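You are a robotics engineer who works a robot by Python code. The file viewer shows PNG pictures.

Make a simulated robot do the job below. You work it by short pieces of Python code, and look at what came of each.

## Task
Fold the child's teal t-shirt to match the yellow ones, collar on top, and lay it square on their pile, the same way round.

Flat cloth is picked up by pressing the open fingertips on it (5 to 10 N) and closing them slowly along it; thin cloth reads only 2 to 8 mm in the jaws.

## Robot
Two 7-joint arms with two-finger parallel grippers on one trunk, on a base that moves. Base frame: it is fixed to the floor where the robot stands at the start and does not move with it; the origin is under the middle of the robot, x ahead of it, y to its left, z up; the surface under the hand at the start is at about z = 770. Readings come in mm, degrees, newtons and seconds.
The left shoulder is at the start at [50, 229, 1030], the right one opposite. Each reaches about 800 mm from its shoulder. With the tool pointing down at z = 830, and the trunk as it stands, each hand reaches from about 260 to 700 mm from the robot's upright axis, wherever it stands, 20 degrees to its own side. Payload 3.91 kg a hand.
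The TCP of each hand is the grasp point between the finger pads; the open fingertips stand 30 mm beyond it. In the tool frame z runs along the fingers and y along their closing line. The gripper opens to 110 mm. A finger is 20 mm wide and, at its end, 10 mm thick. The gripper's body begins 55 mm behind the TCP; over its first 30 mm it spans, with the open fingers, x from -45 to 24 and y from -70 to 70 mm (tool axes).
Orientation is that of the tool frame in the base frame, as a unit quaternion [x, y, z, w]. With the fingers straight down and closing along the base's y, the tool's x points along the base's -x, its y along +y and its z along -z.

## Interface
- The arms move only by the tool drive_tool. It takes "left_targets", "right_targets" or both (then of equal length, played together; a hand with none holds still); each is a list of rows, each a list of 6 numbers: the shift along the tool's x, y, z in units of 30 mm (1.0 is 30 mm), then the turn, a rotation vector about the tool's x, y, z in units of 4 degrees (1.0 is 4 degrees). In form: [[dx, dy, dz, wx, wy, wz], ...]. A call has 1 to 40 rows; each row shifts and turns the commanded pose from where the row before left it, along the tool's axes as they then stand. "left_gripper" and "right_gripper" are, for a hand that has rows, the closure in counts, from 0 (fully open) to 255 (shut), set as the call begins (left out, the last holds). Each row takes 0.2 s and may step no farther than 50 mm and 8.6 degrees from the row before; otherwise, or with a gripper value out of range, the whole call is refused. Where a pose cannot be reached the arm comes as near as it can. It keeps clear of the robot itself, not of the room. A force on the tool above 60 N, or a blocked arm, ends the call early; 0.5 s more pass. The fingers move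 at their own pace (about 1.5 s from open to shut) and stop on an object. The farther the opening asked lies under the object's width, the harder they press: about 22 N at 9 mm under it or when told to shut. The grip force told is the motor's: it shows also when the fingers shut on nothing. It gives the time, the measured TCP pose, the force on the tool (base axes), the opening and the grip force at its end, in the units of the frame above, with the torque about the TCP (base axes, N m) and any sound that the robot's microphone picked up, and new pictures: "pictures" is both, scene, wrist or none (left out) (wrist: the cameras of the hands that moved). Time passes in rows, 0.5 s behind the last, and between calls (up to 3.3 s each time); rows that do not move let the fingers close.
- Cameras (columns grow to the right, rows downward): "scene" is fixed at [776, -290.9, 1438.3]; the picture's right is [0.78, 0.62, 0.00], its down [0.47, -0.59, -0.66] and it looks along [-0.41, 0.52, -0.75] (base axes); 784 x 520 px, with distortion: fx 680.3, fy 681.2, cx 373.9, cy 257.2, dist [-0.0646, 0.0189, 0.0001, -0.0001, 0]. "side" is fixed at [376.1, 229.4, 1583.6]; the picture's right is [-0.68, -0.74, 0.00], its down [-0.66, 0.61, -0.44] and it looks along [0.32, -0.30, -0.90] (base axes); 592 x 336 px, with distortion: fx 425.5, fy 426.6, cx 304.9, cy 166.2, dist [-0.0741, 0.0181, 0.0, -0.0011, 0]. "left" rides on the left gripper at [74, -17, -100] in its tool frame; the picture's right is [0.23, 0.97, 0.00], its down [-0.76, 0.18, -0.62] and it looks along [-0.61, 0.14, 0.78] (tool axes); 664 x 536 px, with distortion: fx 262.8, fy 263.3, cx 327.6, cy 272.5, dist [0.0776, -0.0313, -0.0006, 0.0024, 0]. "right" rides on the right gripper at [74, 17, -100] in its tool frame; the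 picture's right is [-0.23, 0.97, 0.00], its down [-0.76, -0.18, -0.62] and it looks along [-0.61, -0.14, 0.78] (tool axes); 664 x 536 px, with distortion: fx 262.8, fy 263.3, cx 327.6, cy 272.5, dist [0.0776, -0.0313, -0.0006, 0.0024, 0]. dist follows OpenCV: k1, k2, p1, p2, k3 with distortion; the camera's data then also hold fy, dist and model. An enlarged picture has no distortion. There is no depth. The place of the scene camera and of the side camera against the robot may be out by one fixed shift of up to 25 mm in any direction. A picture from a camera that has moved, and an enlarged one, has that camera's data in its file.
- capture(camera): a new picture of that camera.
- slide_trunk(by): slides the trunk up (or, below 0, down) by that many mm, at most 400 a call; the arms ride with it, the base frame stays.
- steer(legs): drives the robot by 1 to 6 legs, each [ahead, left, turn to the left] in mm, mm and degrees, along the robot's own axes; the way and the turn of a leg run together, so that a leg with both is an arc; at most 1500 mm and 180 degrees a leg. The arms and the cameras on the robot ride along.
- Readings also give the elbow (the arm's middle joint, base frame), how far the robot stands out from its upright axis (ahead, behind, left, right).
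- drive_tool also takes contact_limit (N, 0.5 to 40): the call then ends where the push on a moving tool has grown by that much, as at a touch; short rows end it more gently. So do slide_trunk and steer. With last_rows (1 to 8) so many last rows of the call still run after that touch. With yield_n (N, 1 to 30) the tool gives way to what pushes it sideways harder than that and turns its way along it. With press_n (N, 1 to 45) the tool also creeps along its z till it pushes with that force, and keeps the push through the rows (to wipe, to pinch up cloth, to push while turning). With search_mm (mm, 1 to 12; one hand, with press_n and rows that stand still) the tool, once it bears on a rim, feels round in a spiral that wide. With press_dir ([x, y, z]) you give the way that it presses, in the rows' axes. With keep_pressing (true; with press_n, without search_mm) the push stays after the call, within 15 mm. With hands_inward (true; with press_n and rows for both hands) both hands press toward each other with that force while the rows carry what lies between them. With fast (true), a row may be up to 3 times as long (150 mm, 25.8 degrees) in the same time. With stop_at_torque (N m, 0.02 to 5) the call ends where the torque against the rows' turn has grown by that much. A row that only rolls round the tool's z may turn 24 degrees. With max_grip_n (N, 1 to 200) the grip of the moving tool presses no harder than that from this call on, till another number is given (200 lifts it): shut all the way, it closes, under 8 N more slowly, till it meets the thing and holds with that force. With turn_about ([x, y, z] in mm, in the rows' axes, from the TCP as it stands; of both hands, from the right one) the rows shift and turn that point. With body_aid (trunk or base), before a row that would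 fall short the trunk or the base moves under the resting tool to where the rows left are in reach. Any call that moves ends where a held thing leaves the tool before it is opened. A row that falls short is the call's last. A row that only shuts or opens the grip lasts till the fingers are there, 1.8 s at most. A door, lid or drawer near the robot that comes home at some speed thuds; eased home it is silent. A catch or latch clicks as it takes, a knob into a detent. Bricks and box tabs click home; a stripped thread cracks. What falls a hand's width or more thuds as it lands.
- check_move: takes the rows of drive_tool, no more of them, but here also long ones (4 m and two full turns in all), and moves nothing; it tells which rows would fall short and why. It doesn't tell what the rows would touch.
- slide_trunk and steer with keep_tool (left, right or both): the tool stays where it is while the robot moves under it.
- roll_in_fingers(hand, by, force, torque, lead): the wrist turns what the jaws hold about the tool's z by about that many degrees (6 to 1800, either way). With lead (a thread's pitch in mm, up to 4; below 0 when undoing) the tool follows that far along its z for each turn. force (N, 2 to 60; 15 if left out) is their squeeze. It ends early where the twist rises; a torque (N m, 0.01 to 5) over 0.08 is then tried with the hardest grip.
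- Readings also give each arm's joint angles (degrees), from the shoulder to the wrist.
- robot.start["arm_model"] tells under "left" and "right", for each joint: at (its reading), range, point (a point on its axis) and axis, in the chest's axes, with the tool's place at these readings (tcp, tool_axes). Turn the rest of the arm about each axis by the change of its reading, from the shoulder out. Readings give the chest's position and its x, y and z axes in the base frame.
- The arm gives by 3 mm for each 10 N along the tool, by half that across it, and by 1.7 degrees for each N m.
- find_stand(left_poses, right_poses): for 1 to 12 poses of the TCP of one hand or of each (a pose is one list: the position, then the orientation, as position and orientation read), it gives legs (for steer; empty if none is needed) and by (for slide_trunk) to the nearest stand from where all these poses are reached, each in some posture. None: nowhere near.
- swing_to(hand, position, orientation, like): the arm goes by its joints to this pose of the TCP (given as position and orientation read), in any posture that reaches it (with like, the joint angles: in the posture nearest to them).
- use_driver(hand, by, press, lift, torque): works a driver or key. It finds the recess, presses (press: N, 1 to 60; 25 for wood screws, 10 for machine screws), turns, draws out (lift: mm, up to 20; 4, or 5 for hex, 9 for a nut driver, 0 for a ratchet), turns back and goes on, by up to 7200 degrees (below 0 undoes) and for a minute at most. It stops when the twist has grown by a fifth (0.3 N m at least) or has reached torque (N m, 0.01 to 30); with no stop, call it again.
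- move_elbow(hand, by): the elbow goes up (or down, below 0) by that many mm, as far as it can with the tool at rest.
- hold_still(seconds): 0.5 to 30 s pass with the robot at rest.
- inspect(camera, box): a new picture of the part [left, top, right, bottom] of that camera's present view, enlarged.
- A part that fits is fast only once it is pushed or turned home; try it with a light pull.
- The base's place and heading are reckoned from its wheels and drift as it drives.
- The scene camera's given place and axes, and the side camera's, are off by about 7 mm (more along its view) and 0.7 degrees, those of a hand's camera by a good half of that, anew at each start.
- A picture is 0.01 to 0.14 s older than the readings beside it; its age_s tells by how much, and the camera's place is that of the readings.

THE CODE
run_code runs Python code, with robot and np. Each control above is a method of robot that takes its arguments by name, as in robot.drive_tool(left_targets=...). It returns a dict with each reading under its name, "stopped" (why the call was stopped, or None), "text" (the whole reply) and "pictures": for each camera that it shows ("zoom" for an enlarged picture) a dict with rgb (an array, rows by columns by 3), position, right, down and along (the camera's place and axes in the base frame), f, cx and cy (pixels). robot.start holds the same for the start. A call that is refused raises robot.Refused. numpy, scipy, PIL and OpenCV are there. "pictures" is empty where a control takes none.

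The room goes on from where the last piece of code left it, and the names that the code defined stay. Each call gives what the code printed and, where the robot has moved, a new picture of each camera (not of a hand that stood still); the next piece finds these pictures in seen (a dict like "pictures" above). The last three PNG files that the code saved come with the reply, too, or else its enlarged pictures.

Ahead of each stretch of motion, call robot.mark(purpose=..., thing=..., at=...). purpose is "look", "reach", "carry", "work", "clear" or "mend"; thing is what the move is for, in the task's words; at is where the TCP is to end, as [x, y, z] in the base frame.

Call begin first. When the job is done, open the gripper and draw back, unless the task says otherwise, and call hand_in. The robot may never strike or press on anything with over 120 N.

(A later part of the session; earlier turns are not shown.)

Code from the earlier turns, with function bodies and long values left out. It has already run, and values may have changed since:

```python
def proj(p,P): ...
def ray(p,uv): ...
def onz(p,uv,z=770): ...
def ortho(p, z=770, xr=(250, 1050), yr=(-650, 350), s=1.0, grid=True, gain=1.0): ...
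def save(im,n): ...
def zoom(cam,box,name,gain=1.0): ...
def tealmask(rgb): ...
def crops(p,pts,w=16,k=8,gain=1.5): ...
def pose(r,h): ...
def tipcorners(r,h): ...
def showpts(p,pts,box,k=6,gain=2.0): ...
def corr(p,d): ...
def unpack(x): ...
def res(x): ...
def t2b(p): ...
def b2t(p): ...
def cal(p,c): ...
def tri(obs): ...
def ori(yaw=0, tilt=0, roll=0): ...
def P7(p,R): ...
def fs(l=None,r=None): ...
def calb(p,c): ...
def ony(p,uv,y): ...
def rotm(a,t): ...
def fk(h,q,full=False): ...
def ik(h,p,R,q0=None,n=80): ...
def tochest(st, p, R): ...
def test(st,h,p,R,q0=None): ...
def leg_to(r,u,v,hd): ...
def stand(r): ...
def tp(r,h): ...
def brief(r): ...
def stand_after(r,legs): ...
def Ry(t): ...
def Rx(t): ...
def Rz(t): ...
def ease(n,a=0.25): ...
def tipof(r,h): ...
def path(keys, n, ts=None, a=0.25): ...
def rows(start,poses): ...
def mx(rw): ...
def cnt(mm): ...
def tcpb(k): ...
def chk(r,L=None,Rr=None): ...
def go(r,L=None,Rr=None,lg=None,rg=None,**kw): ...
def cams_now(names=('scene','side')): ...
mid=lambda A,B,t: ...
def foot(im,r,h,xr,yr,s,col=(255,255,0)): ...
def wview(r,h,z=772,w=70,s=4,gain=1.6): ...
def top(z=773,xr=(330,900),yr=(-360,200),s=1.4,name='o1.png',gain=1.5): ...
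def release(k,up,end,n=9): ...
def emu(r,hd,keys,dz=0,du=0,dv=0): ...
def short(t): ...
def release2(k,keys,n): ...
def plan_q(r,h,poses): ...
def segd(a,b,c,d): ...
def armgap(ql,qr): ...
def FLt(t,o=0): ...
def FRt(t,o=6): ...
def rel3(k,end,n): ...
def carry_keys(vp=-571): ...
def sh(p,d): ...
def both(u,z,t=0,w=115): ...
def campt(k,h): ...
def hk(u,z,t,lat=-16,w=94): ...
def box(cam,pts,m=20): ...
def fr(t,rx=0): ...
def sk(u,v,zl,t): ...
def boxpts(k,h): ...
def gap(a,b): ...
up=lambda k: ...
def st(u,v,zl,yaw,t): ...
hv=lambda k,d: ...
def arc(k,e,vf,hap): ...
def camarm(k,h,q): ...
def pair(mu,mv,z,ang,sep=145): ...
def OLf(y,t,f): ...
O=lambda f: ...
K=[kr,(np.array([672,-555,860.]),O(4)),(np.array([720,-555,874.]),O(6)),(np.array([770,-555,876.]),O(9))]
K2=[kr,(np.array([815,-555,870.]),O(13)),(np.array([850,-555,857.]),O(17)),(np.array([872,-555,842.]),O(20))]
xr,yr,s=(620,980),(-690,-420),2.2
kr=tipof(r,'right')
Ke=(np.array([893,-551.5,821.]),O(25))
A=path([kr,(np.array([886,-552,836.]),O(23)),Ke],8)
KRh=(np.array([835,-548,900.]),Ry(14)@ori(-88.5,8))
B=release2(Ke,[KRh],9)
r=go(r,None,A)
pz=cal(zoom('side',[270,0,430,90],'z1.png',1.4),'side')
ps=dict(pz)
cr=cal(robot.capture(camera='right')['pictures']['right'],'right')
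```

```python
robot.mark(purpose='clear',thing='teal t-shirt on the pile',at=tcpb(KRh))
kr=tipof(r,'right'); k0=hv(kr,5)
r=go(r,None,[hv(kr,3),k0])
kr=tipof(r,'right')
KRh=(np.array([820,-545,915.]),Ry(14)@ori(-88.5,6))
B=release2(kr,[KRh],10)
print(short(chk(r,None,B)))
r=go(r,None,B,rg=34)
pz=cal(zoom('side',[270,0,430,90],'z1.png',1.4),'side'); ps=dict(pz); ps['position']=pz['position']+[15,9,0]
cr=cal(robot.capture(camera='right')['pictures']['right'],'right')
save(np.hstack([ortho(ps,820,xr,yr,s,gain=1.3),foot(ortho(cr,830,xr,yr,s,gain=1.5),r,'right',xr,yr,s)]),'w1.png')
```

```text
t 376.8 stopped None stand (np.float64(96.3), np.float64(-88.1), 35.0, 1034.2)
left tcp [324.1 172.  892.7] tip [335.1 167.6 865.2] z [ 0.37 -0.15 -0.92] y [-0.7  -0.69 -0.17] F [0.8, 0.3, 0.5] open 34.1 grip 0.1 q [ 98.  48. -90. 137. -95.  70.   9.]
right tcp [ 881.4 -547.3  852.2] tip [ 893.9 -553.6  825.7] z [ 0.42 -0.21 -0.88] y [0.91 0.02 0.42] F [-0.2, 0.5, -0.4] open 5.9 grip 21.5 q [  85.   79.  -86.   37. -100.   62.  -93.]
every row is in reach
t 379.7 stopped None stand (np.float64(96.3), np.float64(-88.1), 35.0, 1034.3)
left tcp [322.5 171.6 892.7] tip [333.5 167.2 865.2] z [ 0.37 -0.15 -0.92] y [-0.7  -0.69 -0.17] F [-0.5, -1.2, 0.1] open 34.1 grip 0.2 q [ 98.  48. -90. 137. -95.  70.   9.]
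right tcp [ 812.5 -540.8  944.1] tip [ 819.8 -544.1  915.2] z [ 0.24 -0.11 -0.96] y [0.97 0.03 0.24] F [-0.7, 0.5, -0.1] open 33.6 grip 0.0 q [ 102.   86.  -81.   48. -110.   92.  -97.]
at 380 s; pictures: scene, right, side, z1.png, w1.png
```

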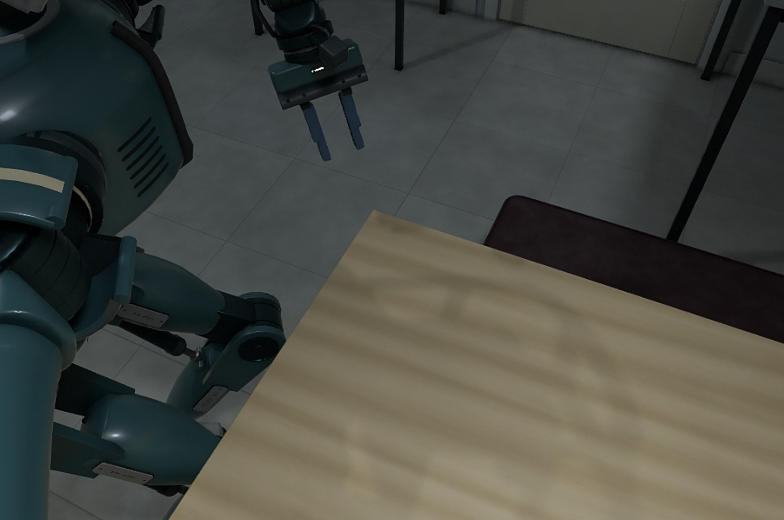

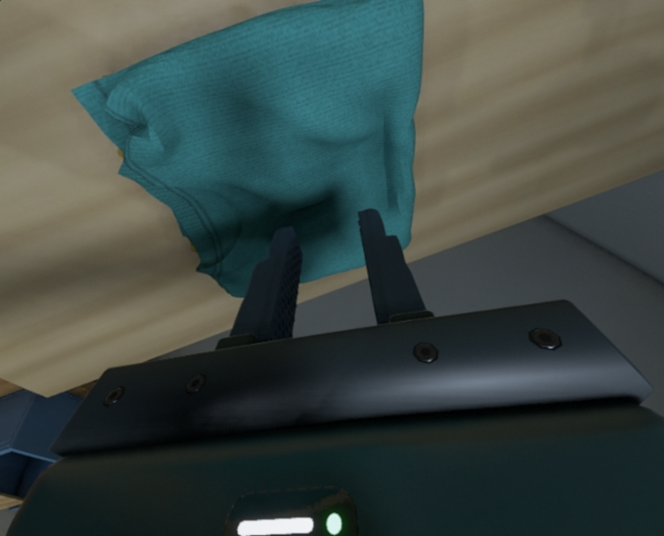

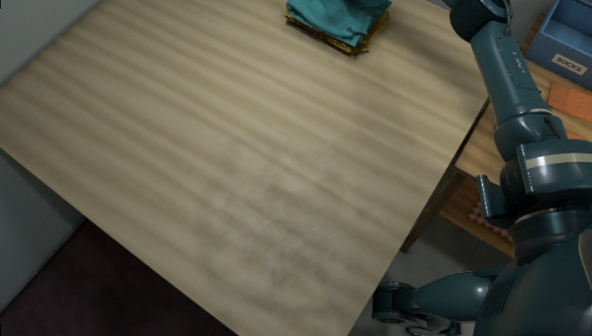

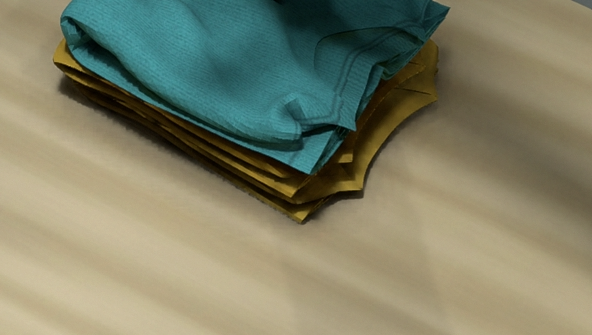

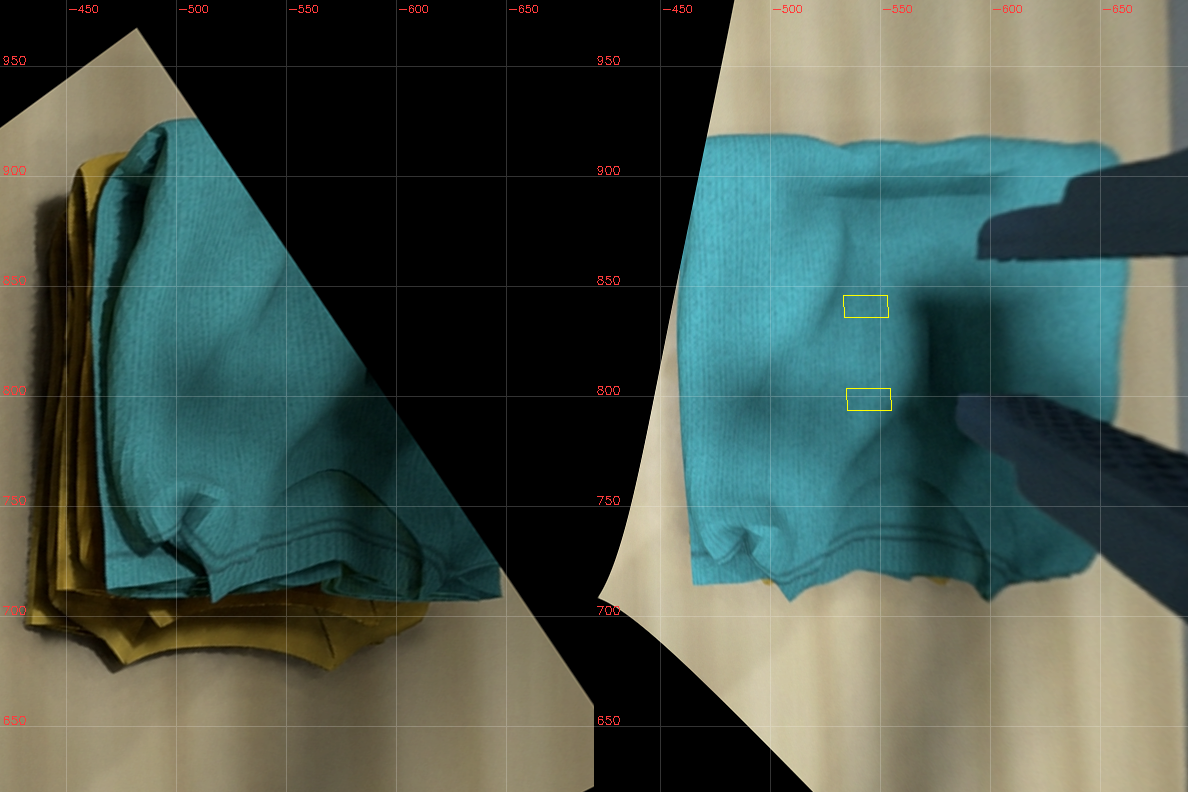

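```python
print(tipof(r,'right'), tipof(r,'left'))
zoom('side',[270,0,430,90],'z1.png',1.4)
```

```text
(array([ 819.77218209, -544.08678673,  915.18706215]), array([[-0.00372751,  0.96986733,  0.24360516],
       [ 0.99358806,  0.03111969, -0.10869375],
       [-0.11299943,  0.24163802, -0.96376459]])) (array([333.502534  , 167.16426898, 865.15590333]), array([[ 0.60755676, -0.70378892,  0.36817921],
       [-0.70958712, -0.68921461, -0.14652417],
       [ 0.35687658, -0.17223348, -0.91813656]]))
at 380 s; pictures: z1.png
```

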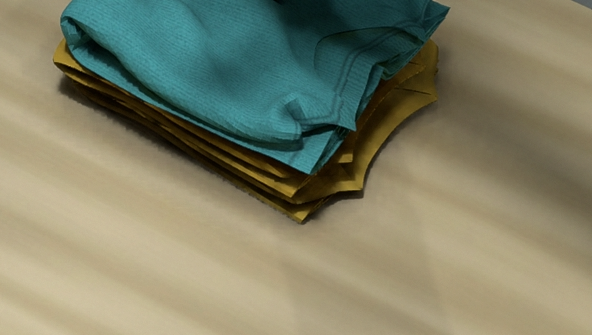

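```python
P=path([tipof(r,'right'),(np.array([640,-510,965.]),ori(-88.5,4))],12)
print(short(chk(r,None,P)))
for c in ('scene','side','right'):
    p=robot.capture(camera=c)['pictures'][c]; save(p['rgb'],c+'_f.png')
```

```text
every row is in reach
at 380 s; pictures: scene, side, scene_f.png, side_f.png, right_f.png
```

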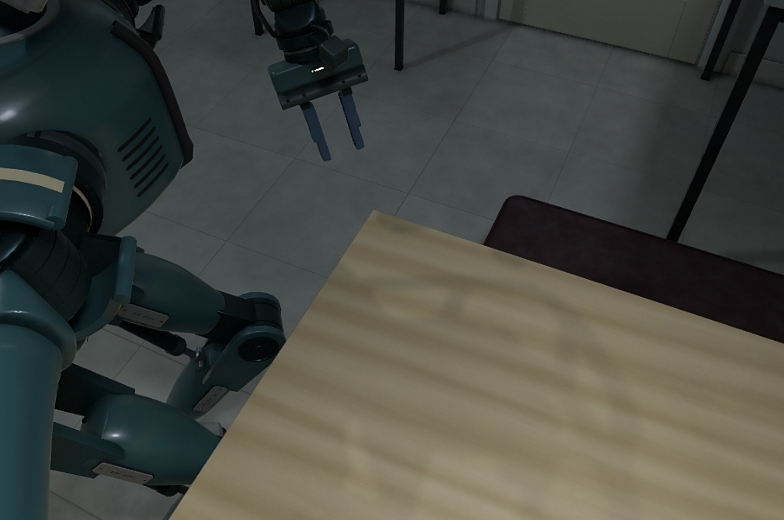

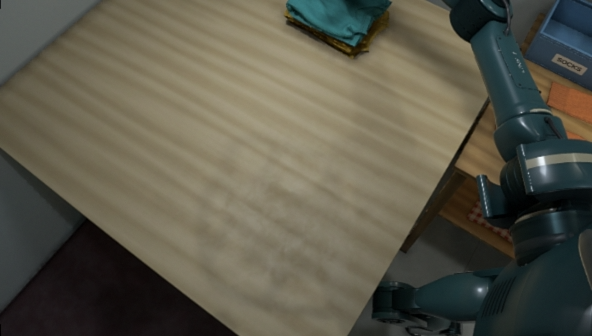

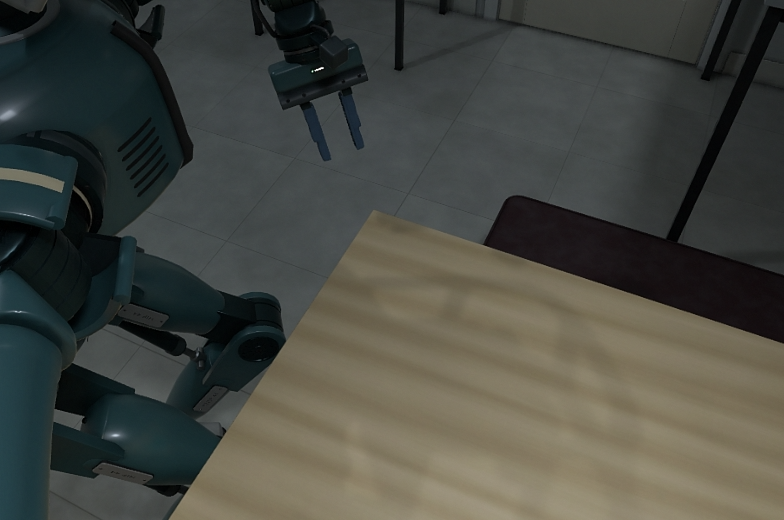

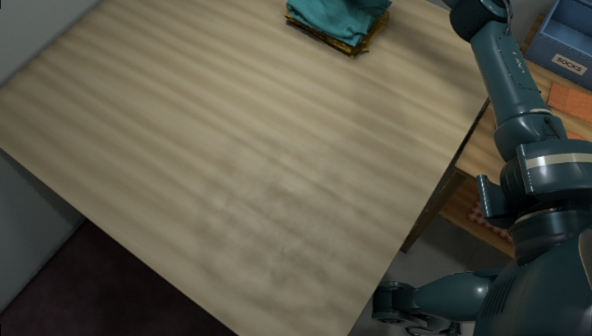

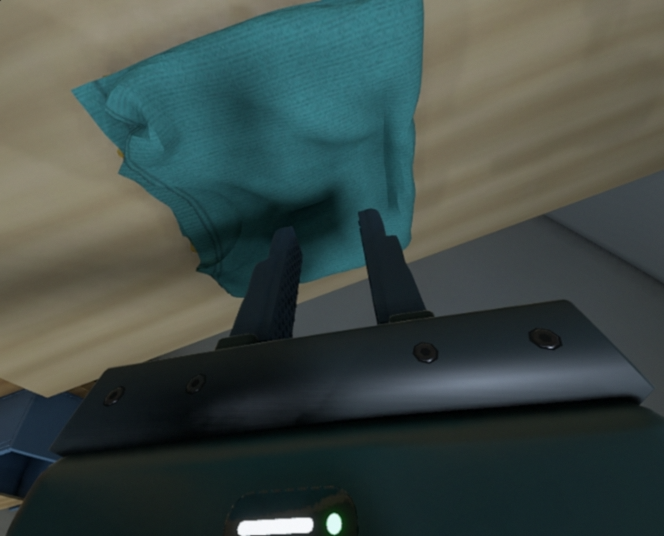

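```python
end=P[-1][0]-30*P[-1][1][:,2]
robot.mark(purpose='clear',thing="the child's teal t-shirt on the pile of yellow ones",at=[float(x) for x in end])
r=go(r,None,P,rg=110)
zoom('side',[270,0,430,90],'z1.png',1.4)
```

```text
t 382.5 stopped None stand (np.float64(96.3), np.float64(-88.1), 35.0, 1032.2)
left tcp [322.4 171.7 892.7] tip [333.4 167.3 865.2] z [ 0.37 -0.15 -0.92] y [-0.7  -0.69 -0.17] F [0.4, 1.2, -0.8] open 34.1 grip 0.1 q [ 97.  48. -90. 137. -95.  71.   9.]
right tcp [ 638.7 -506.9  993.9] tip [ 638.8 -508.9  964. ] z [ 0.01 -0.07 -1.  ] y [1.   0.03 0.  ] F [-0.2, -0.3, 0.1] open 109.7 grip 0.1 q [ 80. 110. -56.  88. -92. 115. -79.]
at 382 s; pictures: scene, right, side, z1.png
```

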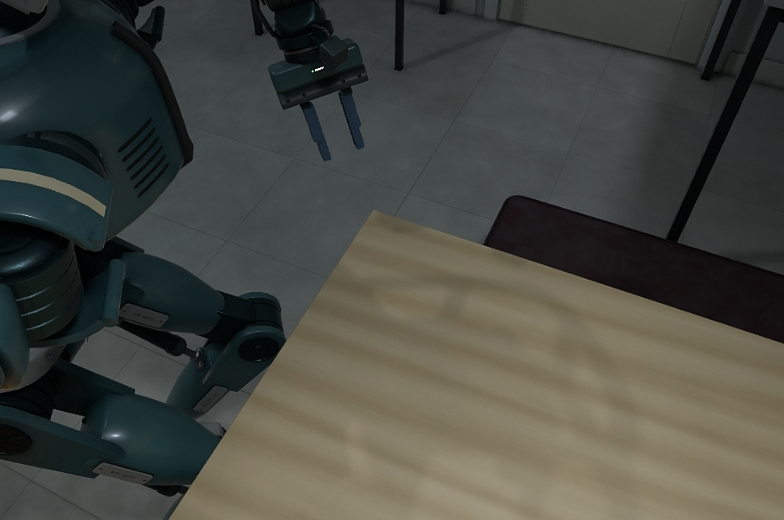

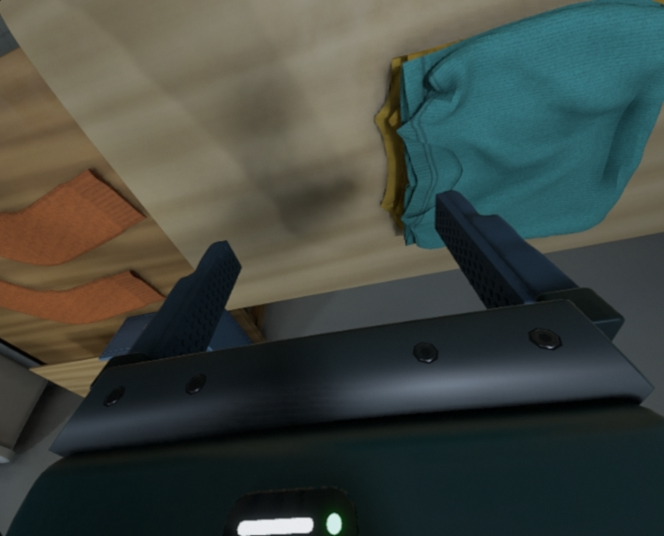

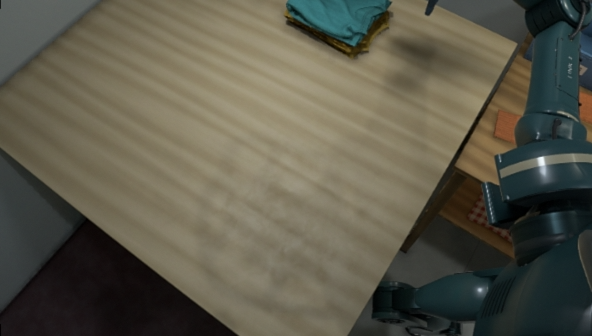

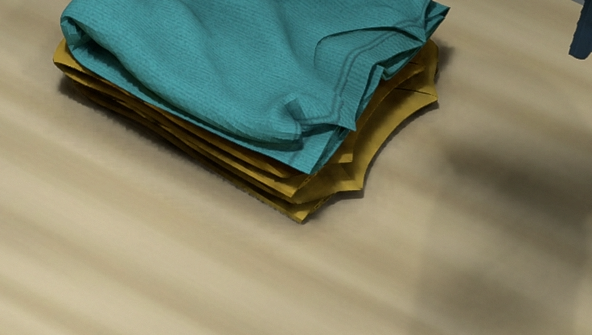

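Request:
hand_in()

```text
Handed in.
```

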